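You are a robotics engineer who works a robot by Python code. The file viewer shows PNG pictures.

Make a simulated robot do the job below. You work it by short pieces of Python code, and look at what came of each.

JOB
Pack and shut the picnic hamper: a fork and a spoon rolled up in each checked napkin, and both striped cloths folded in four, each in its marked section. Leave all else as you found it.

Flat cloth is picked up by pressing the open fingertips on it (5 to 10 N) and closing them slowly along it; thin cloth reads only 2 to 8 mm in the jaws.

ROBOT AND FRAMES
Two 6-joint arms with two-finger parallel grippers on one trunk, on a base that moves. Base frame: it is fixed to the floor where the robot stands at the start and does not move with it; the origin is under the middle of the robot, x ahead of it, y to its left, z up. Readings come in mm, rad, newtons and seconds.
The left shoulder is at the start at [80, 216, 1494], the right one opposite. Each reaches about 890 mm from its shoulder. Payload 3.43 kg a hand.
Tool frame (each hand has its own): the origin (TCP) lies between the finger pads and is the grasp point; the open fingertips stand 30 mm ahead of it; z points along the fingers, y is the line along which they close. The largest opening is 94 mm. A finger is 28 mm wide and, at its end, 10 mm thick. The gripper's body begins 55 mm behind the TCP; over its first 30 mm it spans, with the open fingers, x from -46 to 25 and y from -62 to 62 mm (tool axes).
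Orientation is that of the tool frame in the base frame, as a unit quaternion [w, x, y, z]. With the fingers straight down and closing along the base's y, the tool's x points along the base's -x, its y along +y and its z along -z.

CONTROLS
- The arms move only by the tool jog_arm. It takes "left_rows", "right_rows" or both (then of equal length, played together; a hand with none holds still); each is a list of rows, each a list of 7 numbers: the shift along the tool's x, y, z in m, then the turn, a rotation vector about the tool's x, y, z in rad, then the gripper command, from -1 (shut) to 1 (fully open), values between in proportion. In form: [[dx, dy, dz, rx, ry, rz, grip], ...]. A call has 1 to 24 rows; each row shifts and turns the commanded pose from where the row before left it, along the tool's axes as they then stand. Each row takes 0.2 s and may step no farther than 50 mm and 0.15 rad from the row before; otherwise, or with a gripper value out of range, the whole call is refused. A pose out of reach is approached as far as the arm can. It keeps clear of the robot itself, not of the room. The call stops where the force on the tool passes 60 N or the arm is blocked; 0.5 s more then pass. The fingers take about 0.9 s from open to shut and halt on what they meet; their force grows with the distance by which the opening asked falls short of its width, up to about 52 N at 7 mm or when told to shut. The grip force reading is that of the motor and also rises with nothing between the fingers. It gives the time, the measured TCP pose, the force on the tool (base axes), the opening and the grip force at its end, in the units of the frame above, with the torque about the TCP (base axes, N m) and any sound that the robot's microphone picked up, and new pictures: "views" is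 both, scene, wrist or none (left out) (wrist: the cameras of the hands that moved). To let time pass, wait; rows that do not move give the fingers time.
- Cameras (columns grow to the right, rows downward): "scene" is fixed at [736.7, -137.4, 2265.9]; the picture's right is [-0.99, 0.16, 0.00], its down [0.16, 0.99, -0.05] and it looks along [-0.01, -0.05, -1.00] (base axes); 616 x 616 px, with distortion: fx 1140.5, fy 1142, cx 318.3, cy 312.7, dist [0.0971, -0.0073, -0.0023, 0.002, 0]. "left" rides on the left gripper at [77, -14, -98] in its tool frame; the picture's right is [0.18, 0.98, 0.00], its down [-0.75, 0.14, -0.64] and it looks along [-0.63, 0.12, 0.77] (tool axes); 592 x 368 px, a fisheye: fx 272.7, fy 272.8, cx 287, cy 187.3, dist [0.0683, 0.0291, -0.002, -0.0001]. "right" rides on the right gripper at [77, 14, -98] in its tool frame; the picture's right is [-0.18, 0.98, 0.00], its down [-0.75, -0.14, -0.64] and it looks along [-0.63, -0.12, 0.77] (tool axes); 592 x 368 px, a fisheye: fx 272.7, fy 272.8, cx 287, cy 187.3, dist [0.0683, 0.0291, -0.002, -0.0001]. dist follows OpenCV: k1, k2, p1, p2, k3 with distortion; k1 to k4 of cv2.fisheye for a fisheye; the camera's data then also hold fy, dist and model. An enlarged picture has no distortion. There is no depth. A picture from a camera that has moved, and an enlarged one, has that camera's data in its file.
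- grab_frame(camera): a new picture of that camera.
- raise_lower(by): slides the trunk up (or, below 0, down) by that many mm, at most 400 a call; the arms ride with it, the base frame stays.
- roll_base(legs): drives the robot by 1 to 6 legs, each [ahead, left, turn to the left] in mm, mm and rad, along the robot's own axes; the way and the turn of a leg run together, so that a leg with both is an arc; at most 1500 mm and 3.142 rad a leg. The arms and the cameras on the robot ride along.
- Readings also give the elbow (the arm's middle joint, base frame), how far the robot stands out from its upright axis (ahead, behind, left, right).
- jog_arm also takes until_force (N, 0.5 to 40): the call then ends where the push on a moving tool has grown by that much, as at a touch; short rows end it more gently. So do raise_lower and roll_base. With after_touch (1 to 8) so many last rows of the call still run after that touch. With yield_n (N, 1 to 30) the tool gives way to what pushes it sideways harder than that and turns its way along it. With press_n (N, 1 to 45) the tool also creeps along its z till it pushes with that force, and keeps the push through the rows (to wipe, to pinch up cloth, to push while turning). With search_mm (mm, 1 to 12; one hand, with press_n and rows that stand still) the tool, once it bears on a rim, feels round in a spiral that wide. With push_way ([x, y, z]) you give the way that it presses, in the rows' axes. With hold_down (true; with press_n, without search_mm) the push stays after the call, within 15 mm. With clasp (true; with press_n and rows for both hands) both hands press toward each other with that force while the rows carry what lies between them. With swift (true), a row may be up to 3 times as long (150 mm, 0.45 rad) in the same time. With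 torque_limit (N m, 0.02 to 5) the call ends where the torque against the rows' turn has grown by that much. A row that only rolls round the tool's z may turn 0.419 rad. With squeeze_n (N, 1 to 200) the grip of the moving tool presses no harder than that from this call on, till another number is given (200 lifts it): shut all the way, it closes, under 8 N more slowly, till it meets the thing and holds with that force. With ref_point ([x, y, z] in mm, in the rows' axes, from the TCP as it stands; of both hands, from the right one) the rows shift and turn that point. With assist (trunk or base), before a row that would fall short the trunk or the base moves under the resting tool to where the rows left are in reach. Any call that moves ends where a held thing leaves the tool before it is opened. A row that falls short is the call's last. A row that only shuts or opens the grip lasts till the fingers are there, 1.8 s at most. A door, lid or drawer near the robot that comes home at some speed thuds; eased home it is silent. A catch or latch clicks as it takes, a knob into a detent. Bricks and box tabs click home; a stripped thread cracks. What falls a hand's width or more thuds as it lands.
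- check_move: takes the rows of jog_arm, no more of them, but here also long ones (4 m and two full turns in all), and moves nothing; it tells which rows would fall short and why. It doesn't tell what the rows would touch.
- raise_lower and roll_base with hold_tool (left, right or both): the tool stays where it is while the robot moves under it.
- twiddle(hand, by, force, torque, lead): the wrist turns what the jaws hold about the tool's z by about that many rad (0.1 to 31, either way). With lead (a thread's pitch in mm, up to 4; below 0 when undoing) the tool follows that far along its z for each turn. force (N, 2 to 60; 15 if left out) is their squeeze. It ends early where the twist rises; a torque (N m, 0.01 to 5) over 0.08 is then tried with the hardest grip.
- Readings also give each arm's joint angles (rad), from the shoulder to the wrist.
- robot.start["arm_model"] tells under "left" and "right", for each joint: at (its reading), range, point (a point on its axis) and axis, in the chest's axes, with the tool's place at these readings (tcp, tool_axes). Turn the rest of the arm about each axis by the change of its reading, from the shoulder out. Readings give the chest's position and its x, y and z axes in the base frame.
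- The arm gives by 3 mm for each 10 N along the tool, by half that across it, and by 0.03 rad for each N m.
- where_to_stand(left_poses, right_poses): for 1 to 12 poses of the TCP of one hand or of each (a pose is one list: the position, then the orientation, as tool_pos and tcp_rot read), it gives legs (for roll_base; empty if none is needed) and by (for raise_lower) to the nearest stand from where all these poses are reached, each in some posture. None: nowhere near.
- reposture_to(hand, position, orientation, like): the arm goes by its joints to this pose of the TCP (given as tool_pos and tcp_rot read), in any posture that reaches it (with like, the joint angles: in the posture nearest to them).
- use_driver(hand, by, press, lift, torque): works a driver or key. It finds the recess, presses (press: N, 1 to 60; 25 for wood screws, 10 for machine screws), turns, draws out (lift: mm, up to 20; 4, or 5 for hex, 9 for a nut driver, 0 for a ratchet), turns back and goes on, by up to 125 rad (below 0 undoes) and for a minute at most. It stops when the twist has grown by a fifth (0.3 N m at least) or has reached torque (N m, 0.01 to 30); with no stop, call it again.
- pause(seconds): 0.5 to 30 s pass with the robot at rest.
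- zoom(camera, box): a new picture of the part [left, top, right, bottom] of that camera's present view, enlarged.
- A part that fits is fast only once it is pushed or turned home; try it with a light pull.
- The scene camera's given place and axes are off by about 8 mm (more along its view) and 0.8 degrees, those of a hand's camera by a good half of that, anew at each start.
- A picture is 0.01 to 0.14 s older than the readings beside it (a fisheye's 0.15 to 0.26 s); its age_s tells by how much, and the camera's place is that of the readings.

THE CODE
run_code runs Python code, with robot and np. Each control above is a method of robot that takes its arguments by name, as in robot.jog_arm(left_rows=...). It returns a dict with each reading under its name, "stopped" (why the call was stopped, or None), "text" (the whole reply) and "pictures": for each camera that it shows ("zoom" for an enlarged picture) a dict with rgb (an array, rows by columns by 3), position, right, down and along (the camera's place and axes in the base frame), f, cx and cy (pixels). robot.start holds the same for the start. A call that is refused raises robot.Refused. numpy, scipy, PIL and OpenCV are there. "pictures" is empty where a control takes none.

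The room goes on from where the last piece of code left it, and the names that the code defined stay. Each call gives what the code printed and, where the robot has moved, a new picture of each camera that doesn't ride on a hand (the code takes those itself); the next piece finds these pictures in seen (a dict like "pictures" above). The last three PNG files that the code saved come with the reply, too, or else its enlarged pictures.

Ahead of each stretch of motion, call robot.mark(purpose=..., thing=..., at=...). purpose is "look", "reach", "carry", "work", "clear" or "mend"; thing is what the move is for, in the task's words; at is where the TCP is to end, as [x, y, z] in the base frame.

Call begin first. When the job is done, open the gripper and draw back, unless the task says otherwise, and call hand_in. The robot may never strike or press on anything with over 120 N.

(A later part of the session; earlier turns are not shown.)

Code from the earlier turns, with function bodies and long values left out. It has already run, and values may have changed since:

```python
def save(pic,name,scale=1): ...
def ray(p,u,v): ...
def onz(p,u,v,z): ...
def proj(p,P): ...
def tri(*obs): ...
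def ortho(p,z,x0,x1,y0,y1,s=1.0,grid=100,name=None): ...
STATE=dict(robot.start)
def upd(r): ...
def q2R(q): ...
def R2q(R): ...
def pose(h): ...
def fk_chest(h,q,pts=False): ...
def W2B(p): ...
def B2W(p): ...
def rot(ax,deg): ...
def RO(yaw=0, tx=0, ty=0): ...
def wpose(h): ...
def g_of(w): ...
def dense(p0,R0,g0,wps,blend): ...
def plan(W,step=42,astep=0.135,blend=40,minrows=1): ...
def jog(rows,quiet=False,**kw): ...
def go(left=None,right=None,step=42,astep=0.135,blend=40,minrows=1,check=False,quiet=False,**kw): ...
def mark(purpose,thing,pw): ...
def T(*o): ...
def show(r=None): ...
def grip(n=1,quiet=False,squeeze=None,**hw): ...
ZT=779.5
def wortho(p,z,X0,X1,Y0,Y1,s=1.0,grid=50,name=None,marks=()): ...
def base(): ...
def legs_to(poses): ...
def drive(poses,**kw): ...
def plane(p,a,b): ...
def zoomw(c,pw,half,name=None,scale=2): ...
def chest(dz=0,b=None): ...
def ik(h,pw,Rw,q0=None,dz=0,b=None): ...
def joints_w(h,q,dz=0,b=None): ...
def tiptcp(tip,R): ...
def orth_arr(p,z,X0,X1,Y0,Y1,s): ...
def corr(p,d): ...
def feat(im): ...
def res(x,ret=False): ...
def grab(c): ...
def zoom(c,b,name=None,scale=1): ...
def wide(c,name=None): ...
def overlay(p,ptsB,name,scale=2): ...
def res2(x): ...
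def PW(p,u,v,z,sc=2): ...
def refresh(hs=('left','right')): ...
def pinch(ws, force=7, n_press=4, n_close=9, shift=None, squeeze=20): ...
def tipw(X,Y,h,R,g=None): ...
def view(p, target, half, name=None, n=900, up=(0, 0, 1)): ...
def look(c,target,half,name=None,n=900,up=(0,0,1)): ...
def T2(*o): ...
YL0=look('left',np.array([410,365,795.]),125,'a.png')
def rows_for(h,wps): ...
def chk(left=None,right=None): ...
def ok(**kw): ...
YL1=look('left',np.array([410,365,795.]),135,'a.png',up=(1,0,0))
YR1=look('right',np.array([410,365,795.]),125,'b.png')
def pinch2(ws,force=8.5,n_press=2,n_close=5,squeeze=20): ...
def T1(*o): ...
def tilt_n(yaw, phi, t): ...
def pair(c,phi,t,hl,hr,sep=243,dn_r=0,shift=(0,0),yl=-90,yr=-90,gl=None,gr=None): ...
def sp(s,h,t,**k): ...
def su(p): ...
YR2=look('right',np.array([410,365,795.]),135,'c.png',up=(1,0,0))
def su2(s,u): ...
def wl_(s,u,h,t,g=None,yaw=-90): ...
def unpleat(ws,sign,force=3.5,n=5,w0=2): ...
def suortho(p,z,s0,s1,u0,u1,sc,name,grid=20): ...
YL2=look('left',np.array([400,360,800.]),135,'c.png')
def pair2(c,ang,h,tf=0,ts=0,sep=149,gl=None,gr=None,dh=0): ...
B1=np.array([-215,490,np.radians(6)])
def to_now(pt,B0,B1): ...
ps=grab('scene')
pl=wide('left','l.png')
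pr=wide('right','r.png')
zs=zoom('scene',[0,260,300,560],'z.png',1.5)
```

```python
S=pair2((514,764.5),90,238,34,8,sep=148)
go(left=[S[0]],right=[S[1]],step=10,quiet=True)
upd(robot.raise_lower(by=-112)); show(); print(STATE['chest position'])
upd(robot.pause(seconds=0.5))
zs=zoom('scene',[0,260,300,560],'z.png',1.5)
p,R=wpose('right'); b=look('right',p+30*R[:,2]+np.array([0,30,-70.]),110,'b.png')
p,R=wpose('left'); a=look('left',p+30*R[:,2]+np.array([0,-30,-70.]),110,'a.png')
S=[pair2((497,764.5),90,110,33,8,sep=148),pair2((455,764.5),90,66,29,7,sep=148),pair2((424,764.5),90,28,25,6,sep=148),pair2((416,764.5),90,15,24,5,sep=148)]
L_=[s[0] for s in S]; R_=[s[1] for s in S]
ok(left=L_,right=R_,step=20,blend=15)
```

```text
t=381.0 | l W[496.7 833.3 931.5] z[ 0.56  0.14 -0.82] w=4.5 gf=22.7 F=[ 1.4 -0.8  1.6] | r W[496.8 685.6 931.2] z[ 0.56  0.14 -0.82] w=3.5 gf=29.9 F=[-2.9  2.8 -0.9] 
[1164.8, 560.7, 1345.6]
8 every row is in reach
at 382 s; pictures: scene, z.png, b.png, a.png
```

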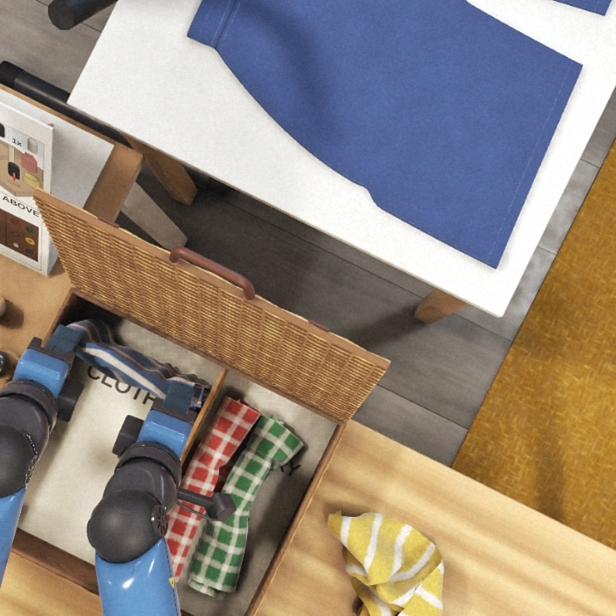

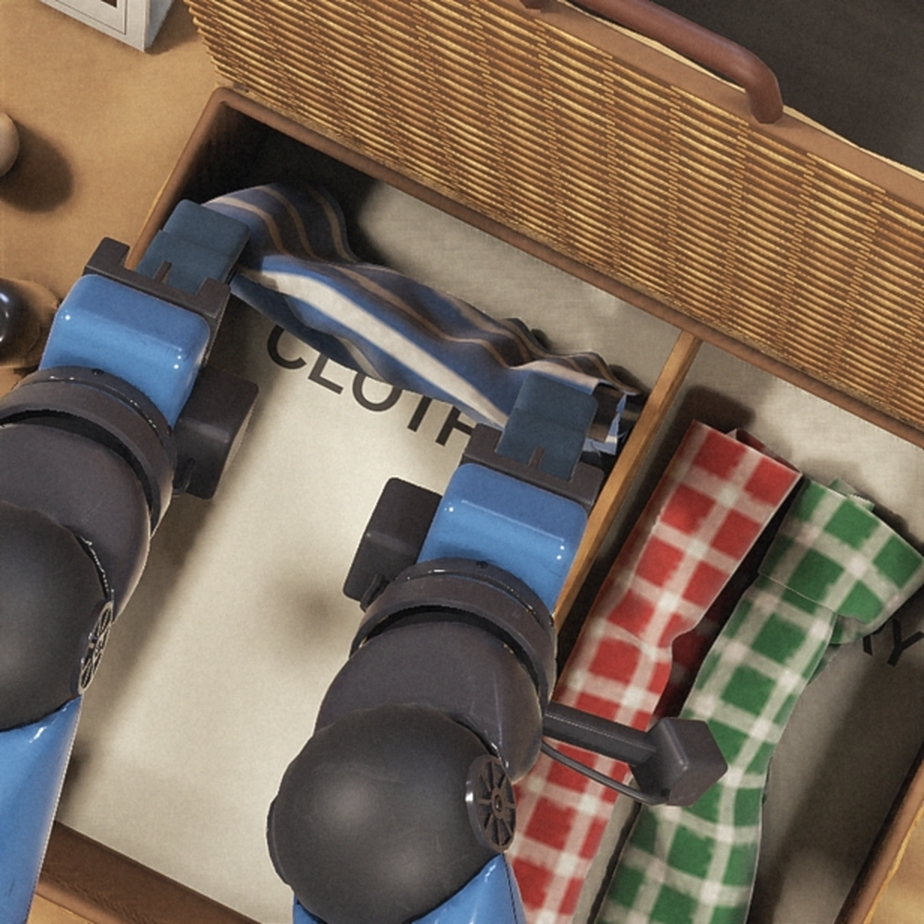

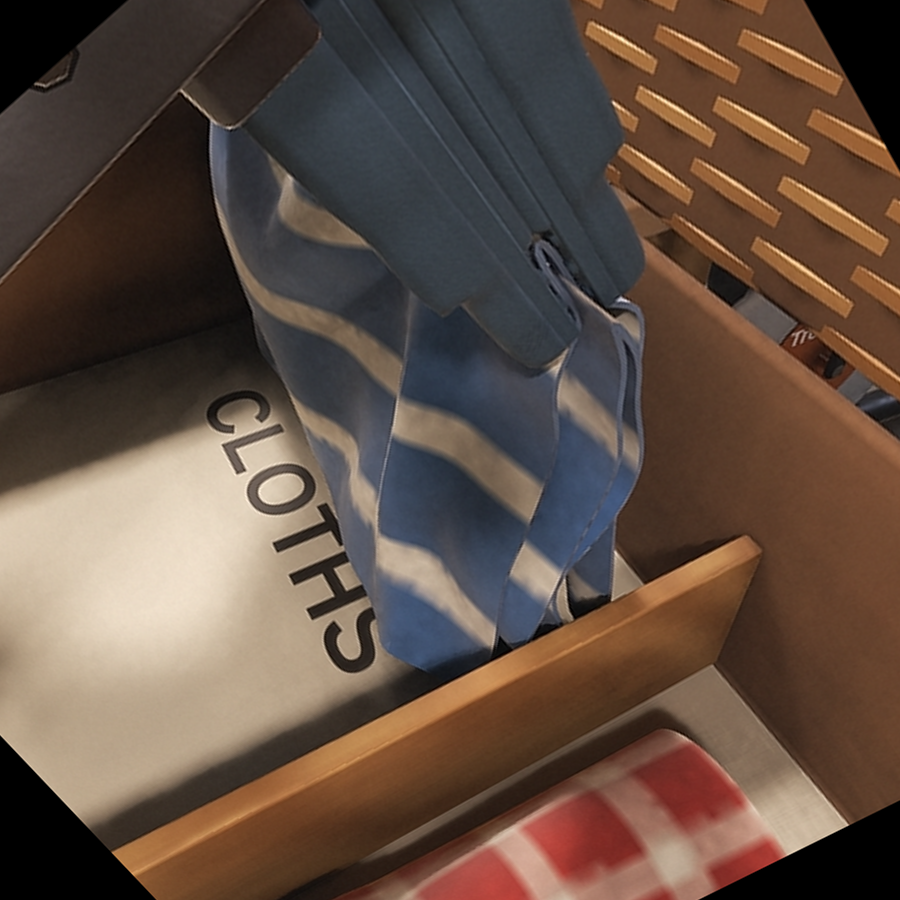

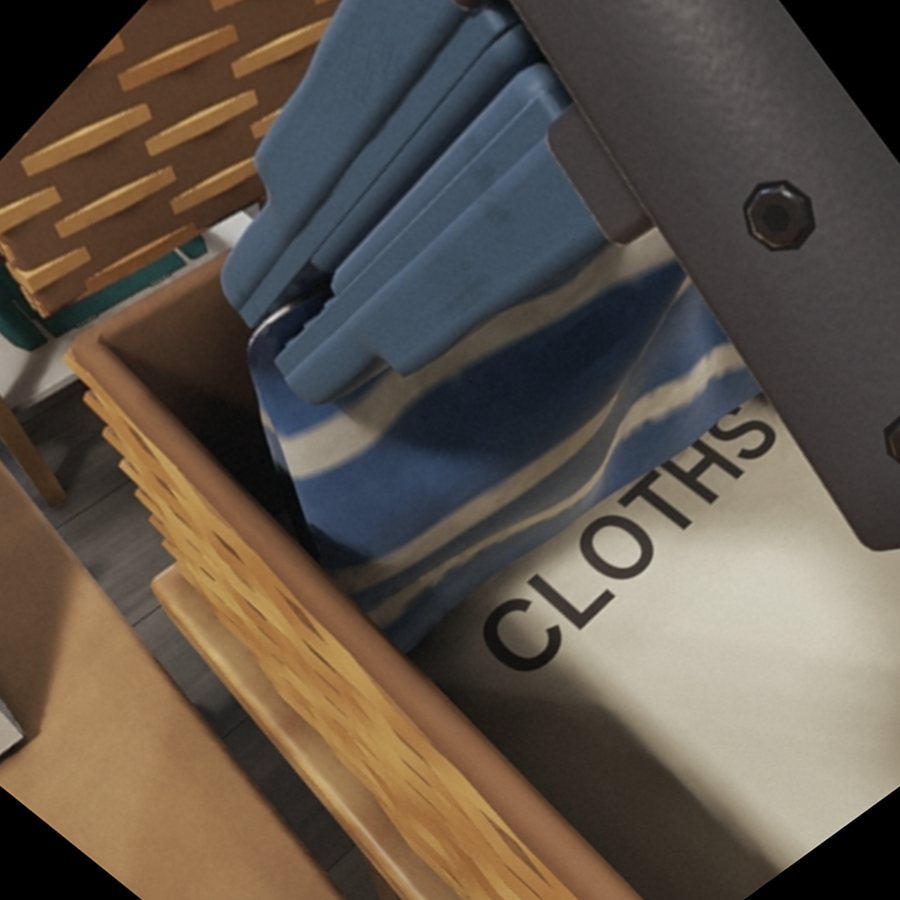

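```python
S=[pair2((482,764.5),90,121,32,8,sep=148),pair2((438,764.5),90,73,28,7,sep=148),pair2((406,764.5),90,32,24,6,sep=148),pair2((395,764.5),90,16,22,5,sep=148)]
L_=[s[0] for s in S]; R_=[s[1] for s in S]
if ok(left=L_,right=R_,step=20,blend=15):
    go(left=L_,right=R_,step=20,blend=15)
    upd(robot.pause(seconds=0.5))
    zs=zoom('scene',[0,260,300,560],'z.png',1.5)
    p,R=wpose('right'); b=look('right',p+30*R[:,2]+np.array([50,20,-10.]),110,'b.png')
    p,R=wpose('left'); a=look('left',p+30*R[:,2]+np.array([50,-30,-10.]),110,'a.png')
```

```text
9 every row is in reach
t=384.5 | l W[384.2 835.6 826.3] z[ 0.38  0.09 -0.92] w=4.5 gf=22.9 F=[0.9 1.5 6.6] | r W[382.4 688.4 824.6] z[ 0.37  0.09 -0.92] w=3.5 gf=30.2 F=[-2.1 -0.8  3.1]
at 385 s; pictures: scene, z.png, b.png, a.png
```

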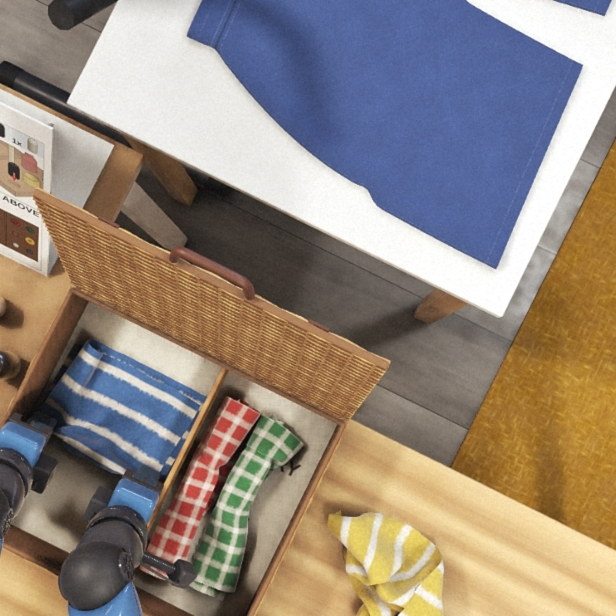

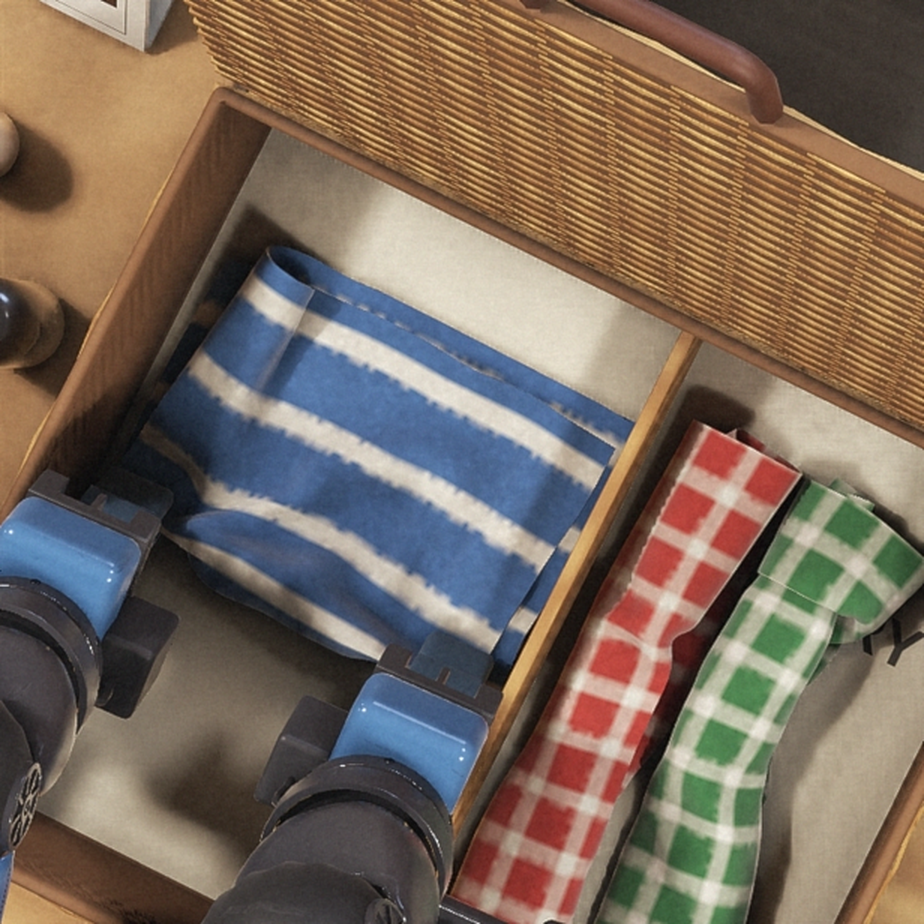

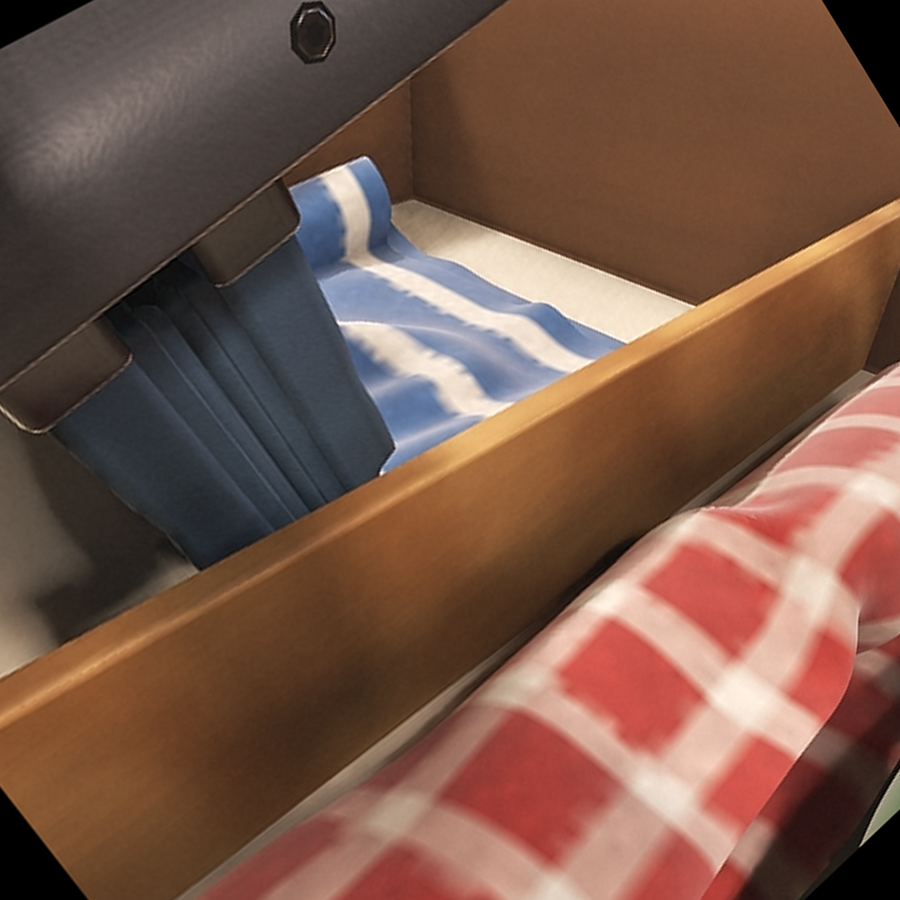

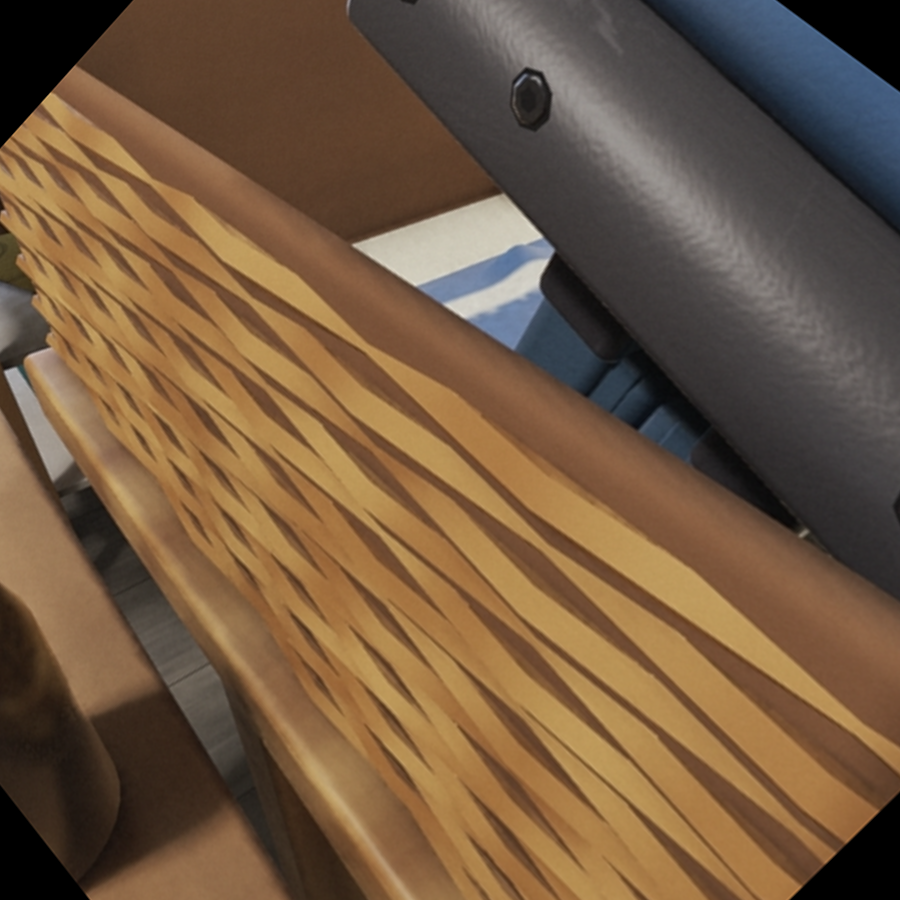

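```python
mark('clear','blue striped cloth',np.array([380,835,900.]))
grip(left=17,right=17)
g=g_of(19)
S=[pair2((380,764),90,21,20,5,sep=146,gl=g,gr=g),pair2((374,764),90,40,18,5,sep=144,gl=g,gr=g),pair2((378,762),90,100,18,5,sep=144,gl=g,gr=g)]
L_=[s[0] for s in S]; R_=[s[1] for s in S]
if ok(left=L_,right=R_,step=16,blend=8):
    go(left=L_,right=R_,step=16,blend=8)
    upd(robot.pause(seconds=0.5))
    zs=zoom('scene',[0,260,300,560],'z.png',1.5)
    b=look('right',np.array([450,765,795.]),130,'b.png')
    a=look('left',np.array([450,765,795.]),130,'a.png')
```

```text
t=386.9 | l W[384.2 836.  826.5] z[ 0.38  0.09 -0.92] w=17.5 gf=0.1 F=[1.3 0.9 1.7] | r W[383.3 688.8 823.6] z[ 0.37  0.09 -0.92] w=17.5 gf=0.0 F=[-2.7  0.   0.2] 
   {'left_mean force': [-0.02, -0.85, 2.52], 'right_mean force': [1.25, 2.13, 1.14]}
6 every row is in reach
t=388.5 | l W[369.4 831.1 904.8] z[ 0.3   0.08 -0.95] w=17.5 gf=0.0 F=[-1.8 -0.1 -0.7] | r W[368.5 686.5 908.1] z[ 0.31  0.09 -0.95] w=17.5 gf=0.1 F=[-1.7  1.9 -0.8]
at 389 s; pictures: scene, z.png, b.png, a.png
```

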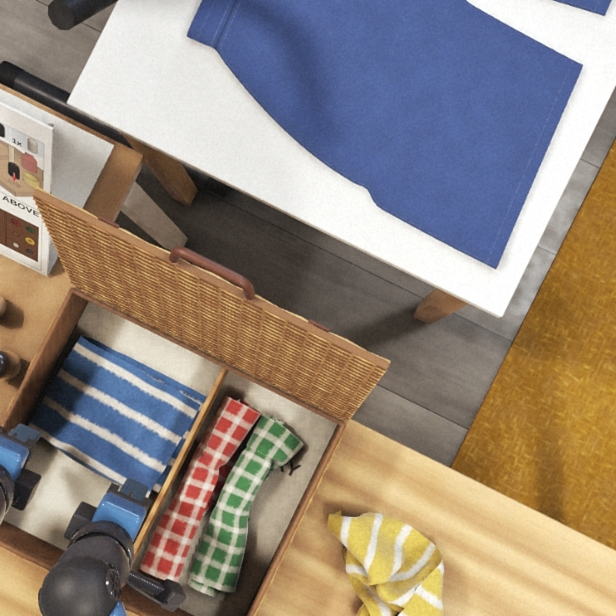

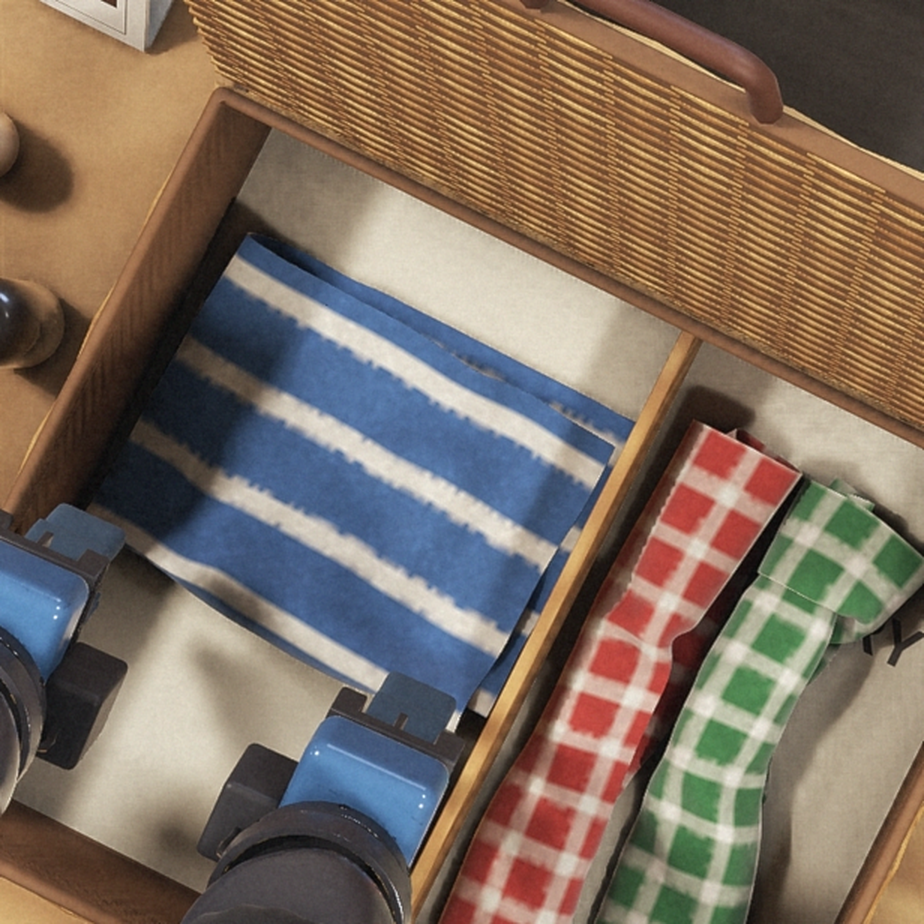

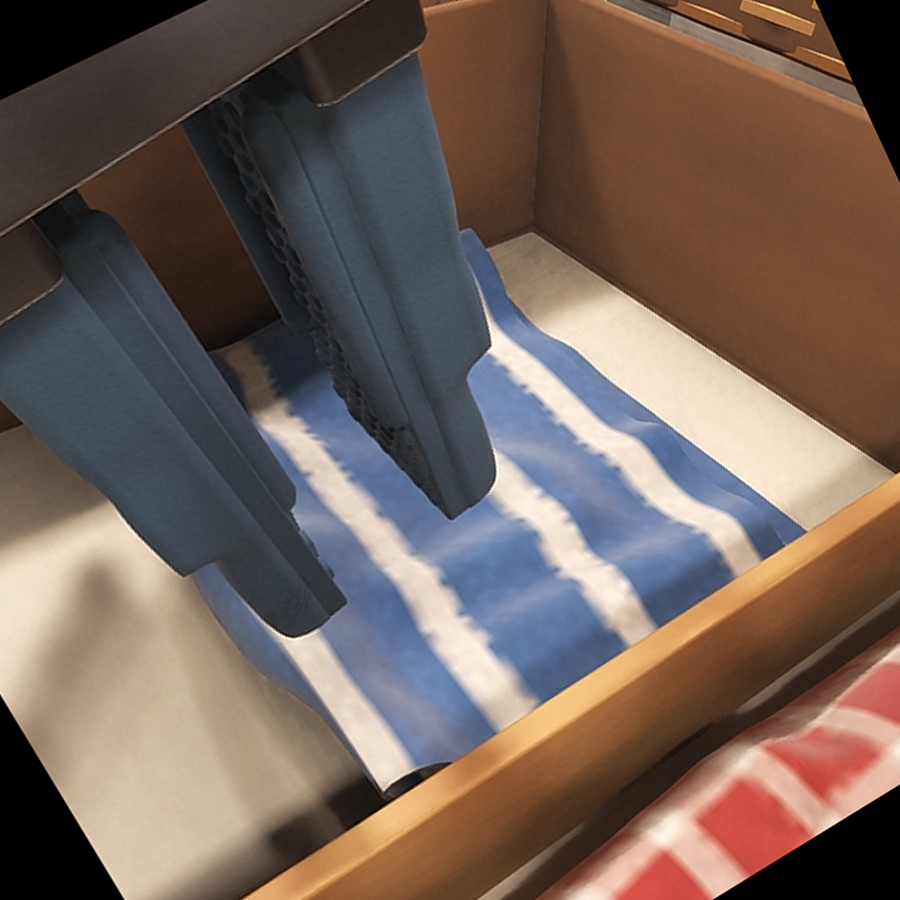

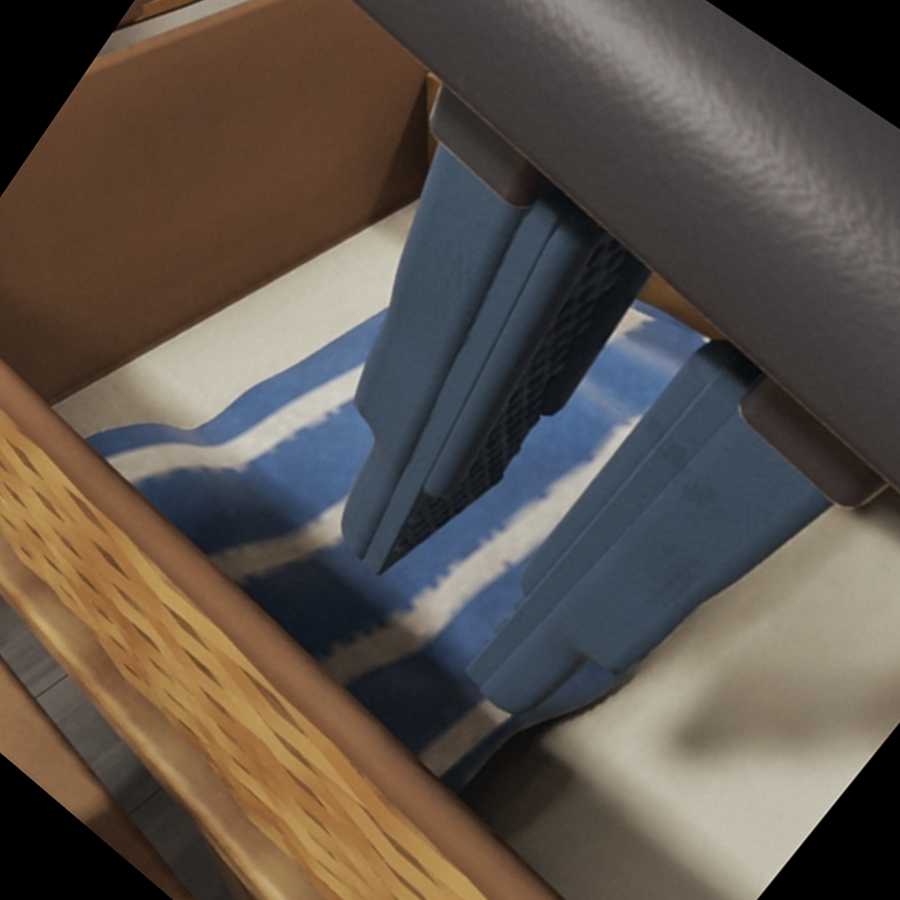

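```python
mark('reach','yellow striped cloth, corner',np.array([365,275,812.]))
upd(robot.raise_lower(by=42))
drive([(-240,398,-2.3)]); refresh(); show(); print(base(),STATE['chest position'])
L_=[tipw(340,560,140,RO(-70,ty=-14),g_of(40)),tipw(300,440,95,RO(-25,ty=-16),g_of(43))]
R_=[tipw(350,380,135,RO(80,ty=-12),g_of(40)),tipw(340,240,85,RO(70,ty=-4),g_of(43))]
ok(left=L_,right=R_)
```

```text
legs [[-27.99, -88.98, -0.15]] base [-244.  397.] -2.6
t=391.9 | l W[387.7 646.  947.4] z[ 0.31  0.04 -0.95] w=17.5 gf=0.0 F=[-0.2  0.3  2.4] | r W[366.  503.7 950.3] z[ 0.32  0.04 -0.95] w=17.5 gf=0.2 F=[-3.1  1.3 -1.8] 
t=391.9 | l W[386.7 645.9 946.8] z[ 0.31  0.04 -0.95] w=17.5 gf=0.0 F=[-0.2  0.3  2.4] | r W[365.8 502.3 950.7] z[ 0.32  0.04 -0.95] w=17.5 gf=0.2 F=[-3.1  1.3 -1.8] 
[-243.61480257  397.1575984    -0.04461179] [1104.9, 635.3, 1387.1]
10 every row is in reach
at 392 s; pictures: scene
```

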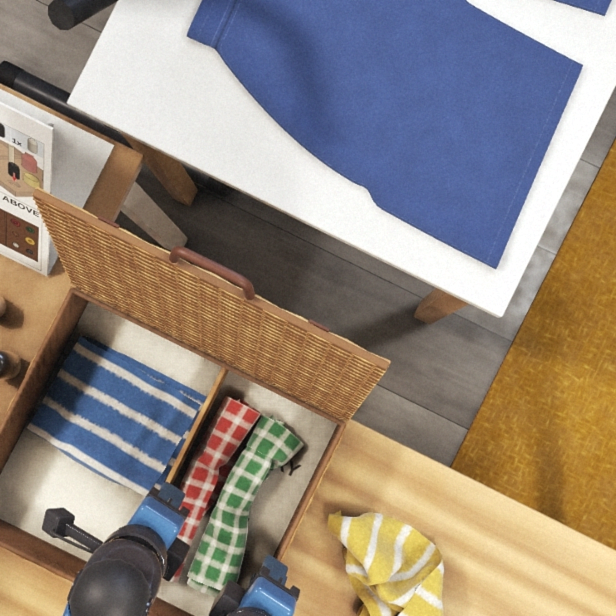

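```python
L_=[tipw(345,540,140,RO(-65,ty=-14),g_of(40)),tipw(322,470,135,RO(-45,ty=-15),g_of(43)),tipw(300,430,100,RO(-25,ty=-16),g_of(43))]
R_=[tipw(355,385,138,RO(92,ty=-12),g_of(40)),tipw(352,305,125,RO(104,ty=-8),g_of(43)),tipw(350,250,80,RO(112,ty=-3),g_of(43))]
if ok(left=L_,right=R_):
    go(left=L_,right=R_); upd(robot.pause(seconds=0.5))
    Ya=look('left',np.array([385,350,795.]),100,'a.png')
    Yb=look('right',np.array([375,310,790.]),100,'b.png')
    wortho(Yb,ZT+2,290,440,220,400,5,10,'c.png')
```

```text
10 every row is in reach
t=394.4 | l W[293.3 431.6 907.8] z[ 0.28  0.   -0.96] w=43.4 gf=0.1 F=[-2.  -0.1  1.9] | r W[349.3 252.1 889.3] z[ 0.05  0.   -1.  ] w=43.8 gf=0.2 F=[-0.6  2.   1.1]
at 395 s; pictures: scene, a.png, b.png, c.png
```

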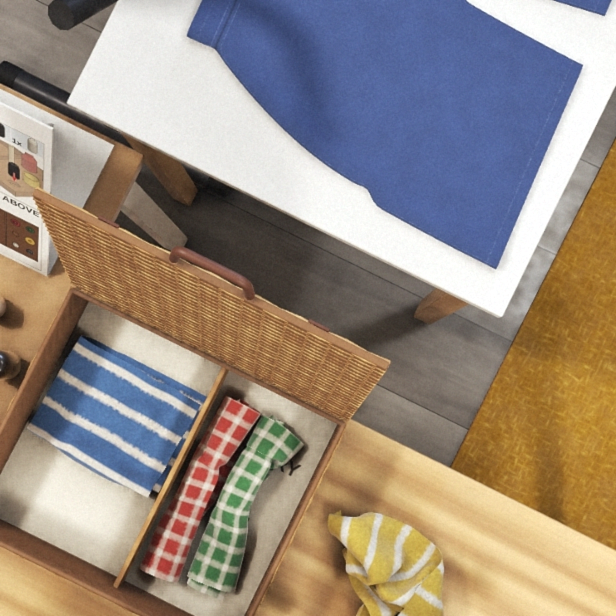

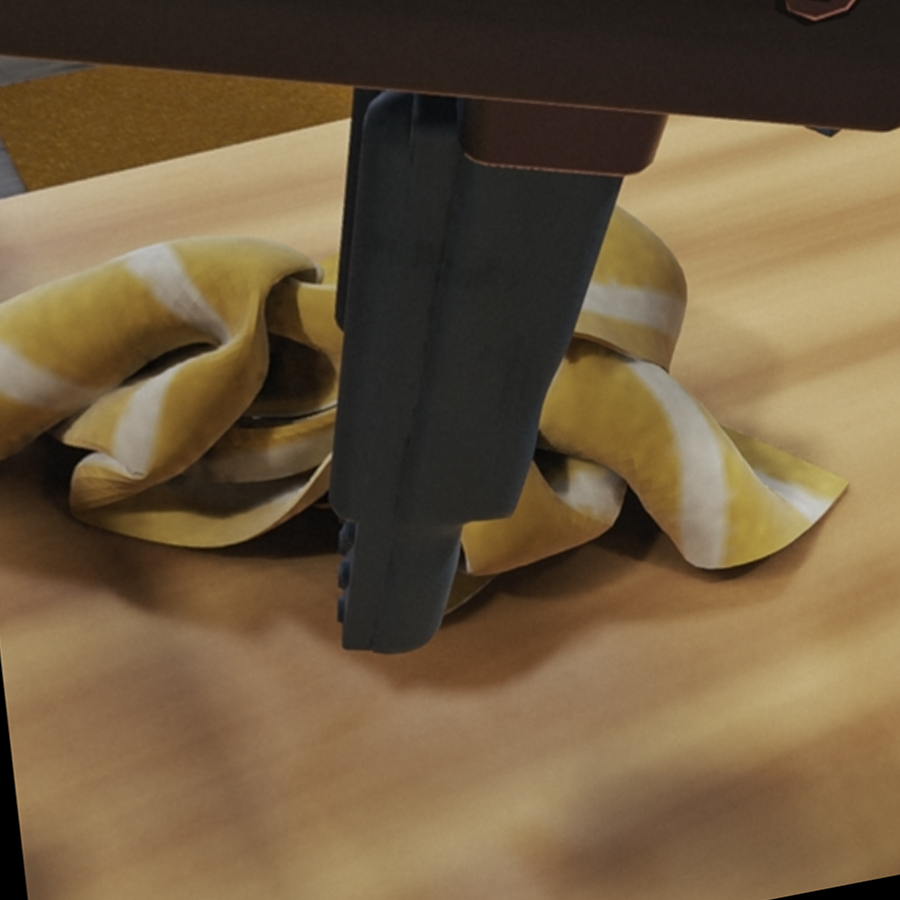

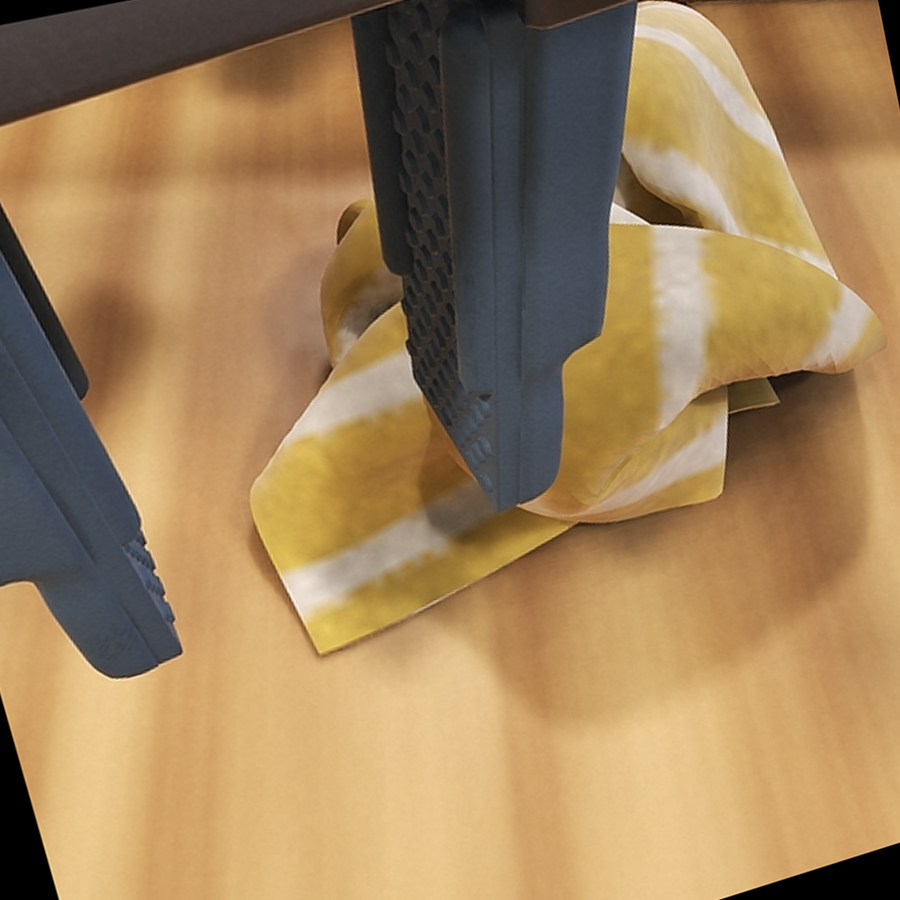

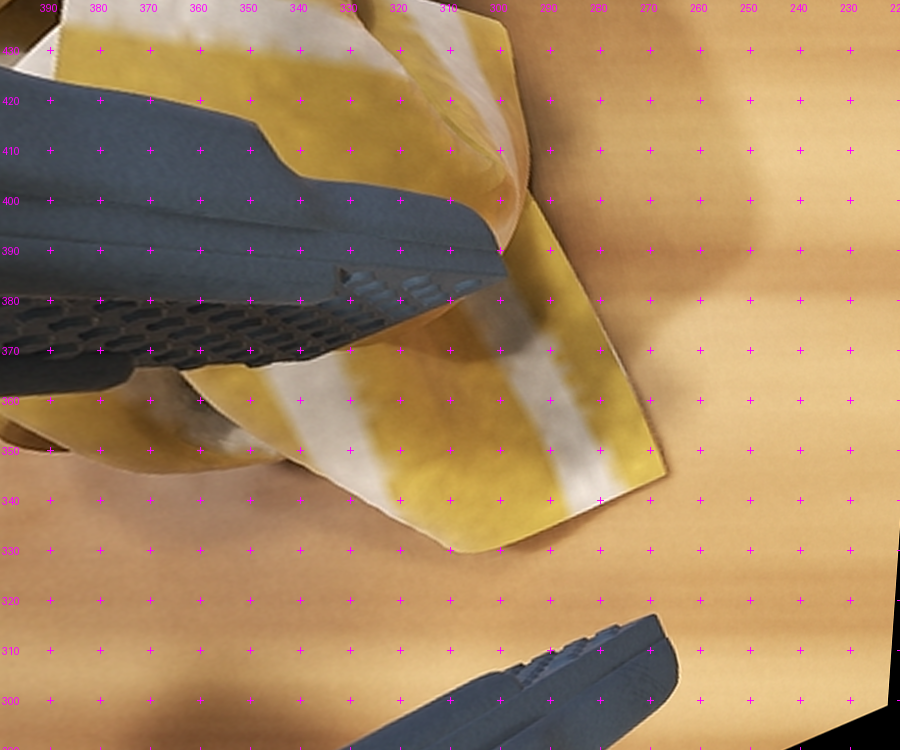

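```python
print('Q',T1((YR1,336,425),(YR2,525,502),(YL2,532,528),(YL0,612,316)))
print('Q side near stripe6 end?',T1((YR1,378,420),(YR2,528,455),(YL2,537,478)))
print('P',T1((YR1,308,785),(YL2,752,647),(Ya,849,483),(Yb,320,655)))
print('curl tip',T1((YL0,640,548),(YL2,385,622),(YL1,412,652)))
for z in (800,810,820): print(z,'Qside',[PW(YR2,u,v,z,sc=1).round()[:2].tolist() for u,v in [(600,509),(690,515),(735,470),(762,415)]], [PW(YL2,u,v,z,sc=1).round()[:2].tolist() for u,v in [(600,542),(655,545),(680,510),(722,450)]])
wortho(YR2,ZT+35,310,500,240,440,4,10,'a.png')
wortho(YL2,ZT+35,310,500,240,440,4,10,'b.png')
```

```text
Q (array([372. , 337.8, 831.3]), [2.2, 3.7, 2.9, 0.9])
Q side near stripe6 end? (array([383.2, 335.9, 833.1]), [1.4, 3.5, 2.7])
P (array([345.7, 267.1, 781.6]), [2.0, 2.4, 0.9, 0.6])
curl tip (array([351.6, 379.5, 788.7]), [1.6, 1.2, 0.6])
800 Qside [[382.0, 321.0], [377.0, 298.0], [387.0, 286.0], [402.0, 276.0]] [[372.0, 317.0], [371.0, 301.0], [382.0, 292.0], [400.0, 278.0]]
810 Qside [[377.0, 320.0], [372.0, 298.0], [383.0, 286.0], [397.0, 277.0]] [[370.0, 319.0], [370.0, 303.0], [379.0, 296.0], [397.0, 282.0]]
820 Qside [[372.0, 318.0], [368.0, 297.0], [378.0, 286.0], [391.0, 278.0]] [[369.0, 321.0], [368.0, 306.0], [377.0, 299.0], [394.0, 286.0]]
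at 395 s; pictures: a.png, b.png
```

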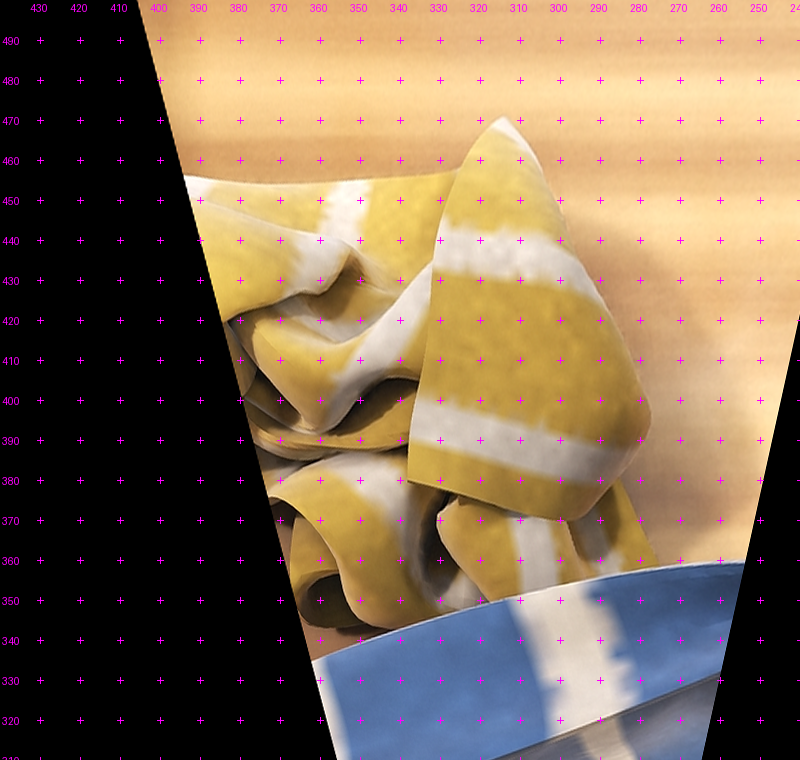

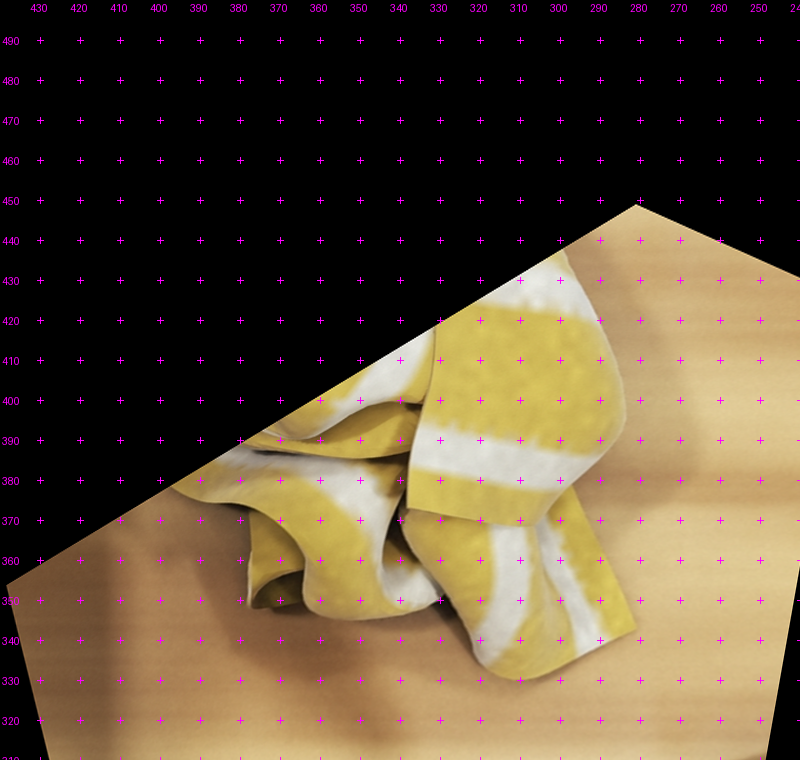

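```python
e0=np.array([340.6,278.]); d=np.array([np.cos(np.radians(25)),np.sin(np.radians(25))])
R_=[tipw(*(e0-8*d),45,RO(115),g_of(40)),tipw(*(e0-5*d),11,RO(115),g_of(40)),tipw(*(e0+27*d),8,RO(115),g_of(40))]
L_=[tipw(297,432,98,RO(-28,ty=-16)),tipw(292,436,96,RO(-32,ty=-16)),tipw(285,440,94,RO(-36,ty=-16))]
if ok(right=R_,step=16,blend=6):
    go(right=R_,step=16,blend=6); upd(robot.pause(seconds=0.5))
    b=look('right',np.array([368,290,790.]),60,'b.png')
    a=look('left',np.array([360,300,790.]),70,'a.png')
```

```text
7 every row is in reach
t=397.2 | l W[293.6 432.4 907.8] z[ 0.28  0.   -0.96] w=43.4 gf=0.0 F=[-0.6  2.1  2.2] | r W[364.7 288.9 817.3] z[-0.   -0.01 -1.  ] w=40.6 gf=0.1 F=[-1.4  2.7 -0.3]
at 398 s; pictures: scene, b.png, a.png
```

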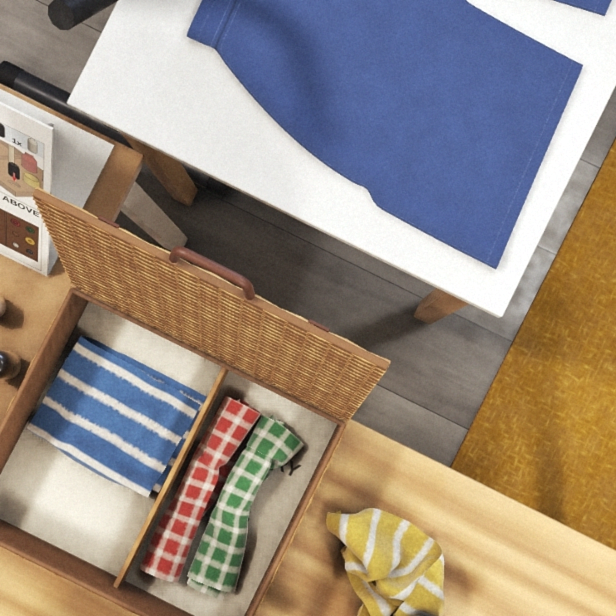

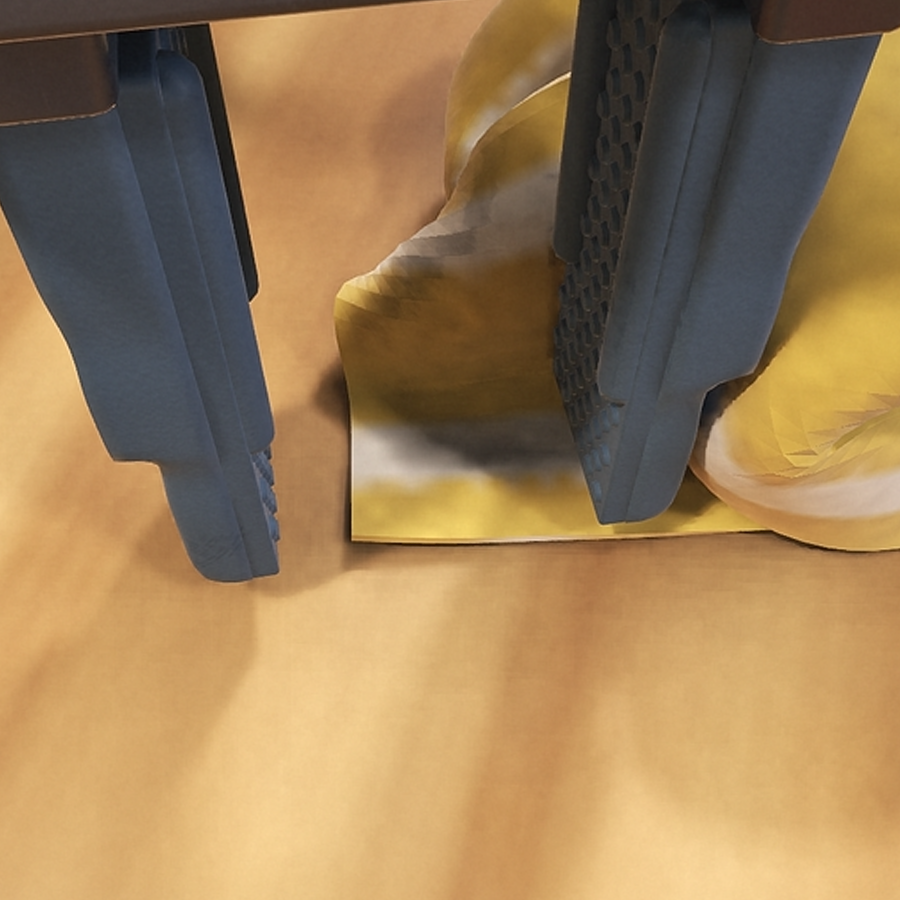

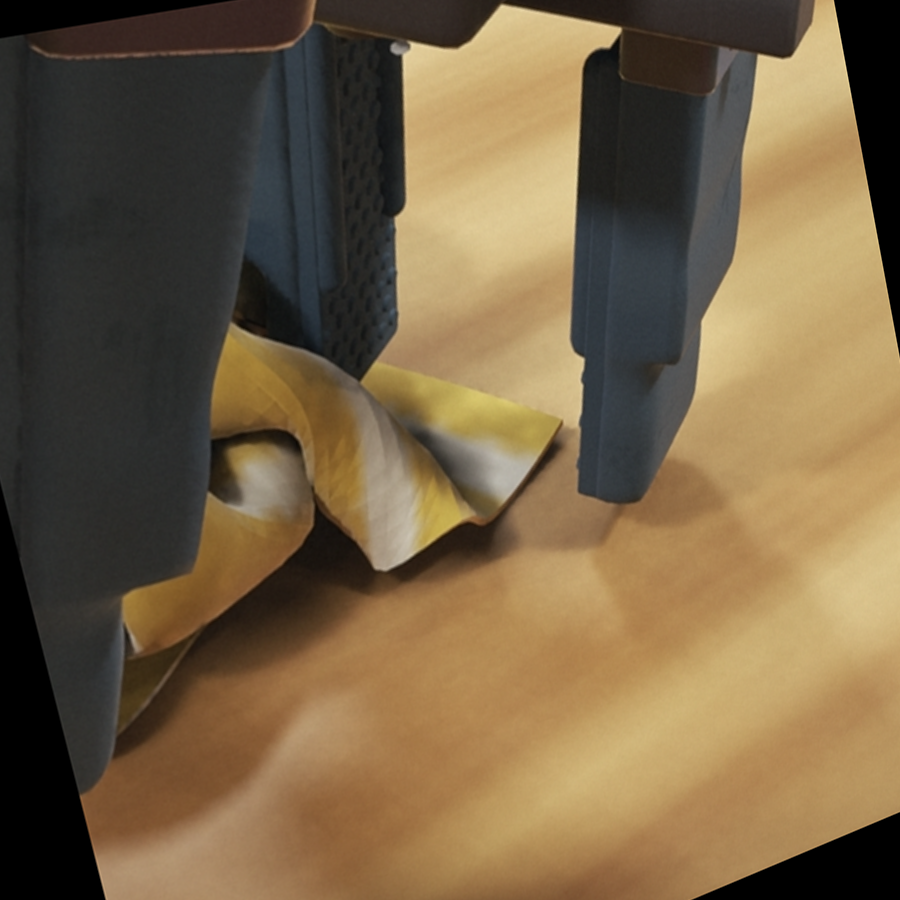

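```python
P2_,e=T1((b,352,540),(a,562,421)); print(P2_,e)
print(PW(b,352,430,782,sc=1),PW(b,600,537,783,sc=1),PW(b,770,531,783,sc=1))
print(T1((b,353,450),(a,515,497)))
```

```text
[358.3 276.7 784. ] [0.2, 0.2]
[351.99084989 294.92133529 782.        ] [389.82269551 286.39318721 783.        ] [411.63500375 293.40680625 783.        ]
(array([352.8, 292.5, 780.6]), [0.0, 0.0])
at 398 s; pictures: none, as the robot has not moved
```

```python
d=np.array([np.cos(np.radians(18)),np.sin(np.radians(18))]); e0=np.array([354.3,289.1])
go(right=[tipw(*(e0+20*d),8,tilt_n(108,18,5),g_of(24))],step=3,quiet=True)
go(right=[tipw(*(e0+20*d),2.2,tilt_n(108,18,6),g_of(24))],step=3)
go(right=[tipw(*(e0+29*d),3.2,tilt_n(108,18,6),g_of(42))],step=2.5)
upd(robot.pause(seconds=0.5)); show()
b=look('right',np.array([375,293,790.]),60,'b.png')
a=look('left',np.array([365,300,790.]),70,'a.png')
```

```text
t=399.7 | l W[293.  432.3 908.3] z[ 0.28  0.   -0.96] w=43.4 gf=0.1 F=[-0.6  1.7  1.8] | r W[369.7 294.2 812.7] z[ 0.1   0.03 -0.99] w=24.1 gf=0.0 F=[-0.7  1.8  4.8] 
t=401.0 | l W[292.7 432.2 908.3] z[ 0.28  0.   -0.96] w=43.4 gf=0.1 F=[-0.6  1.7  1.7] | r W[378.  296.8 813.3] z[ 0.09  0.03 -1.  ] w=42.0 gf=0.2 F=[-4.2 -0.   7.7] 
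t=401.5 | l W[292.8 432.3 908.4] z[ 0.28  0.   -0.96] w=43.4 gf=0.1 F=[-0.6  1.7  1.7] | r W[378.2 296.9 813.3] z[ 0.09  0.03 -1.  ] w=42.0 gf=0.6 F=[-4.  -0.   7.5]
at 402 s; pictures: scene, b.png, a.png
```

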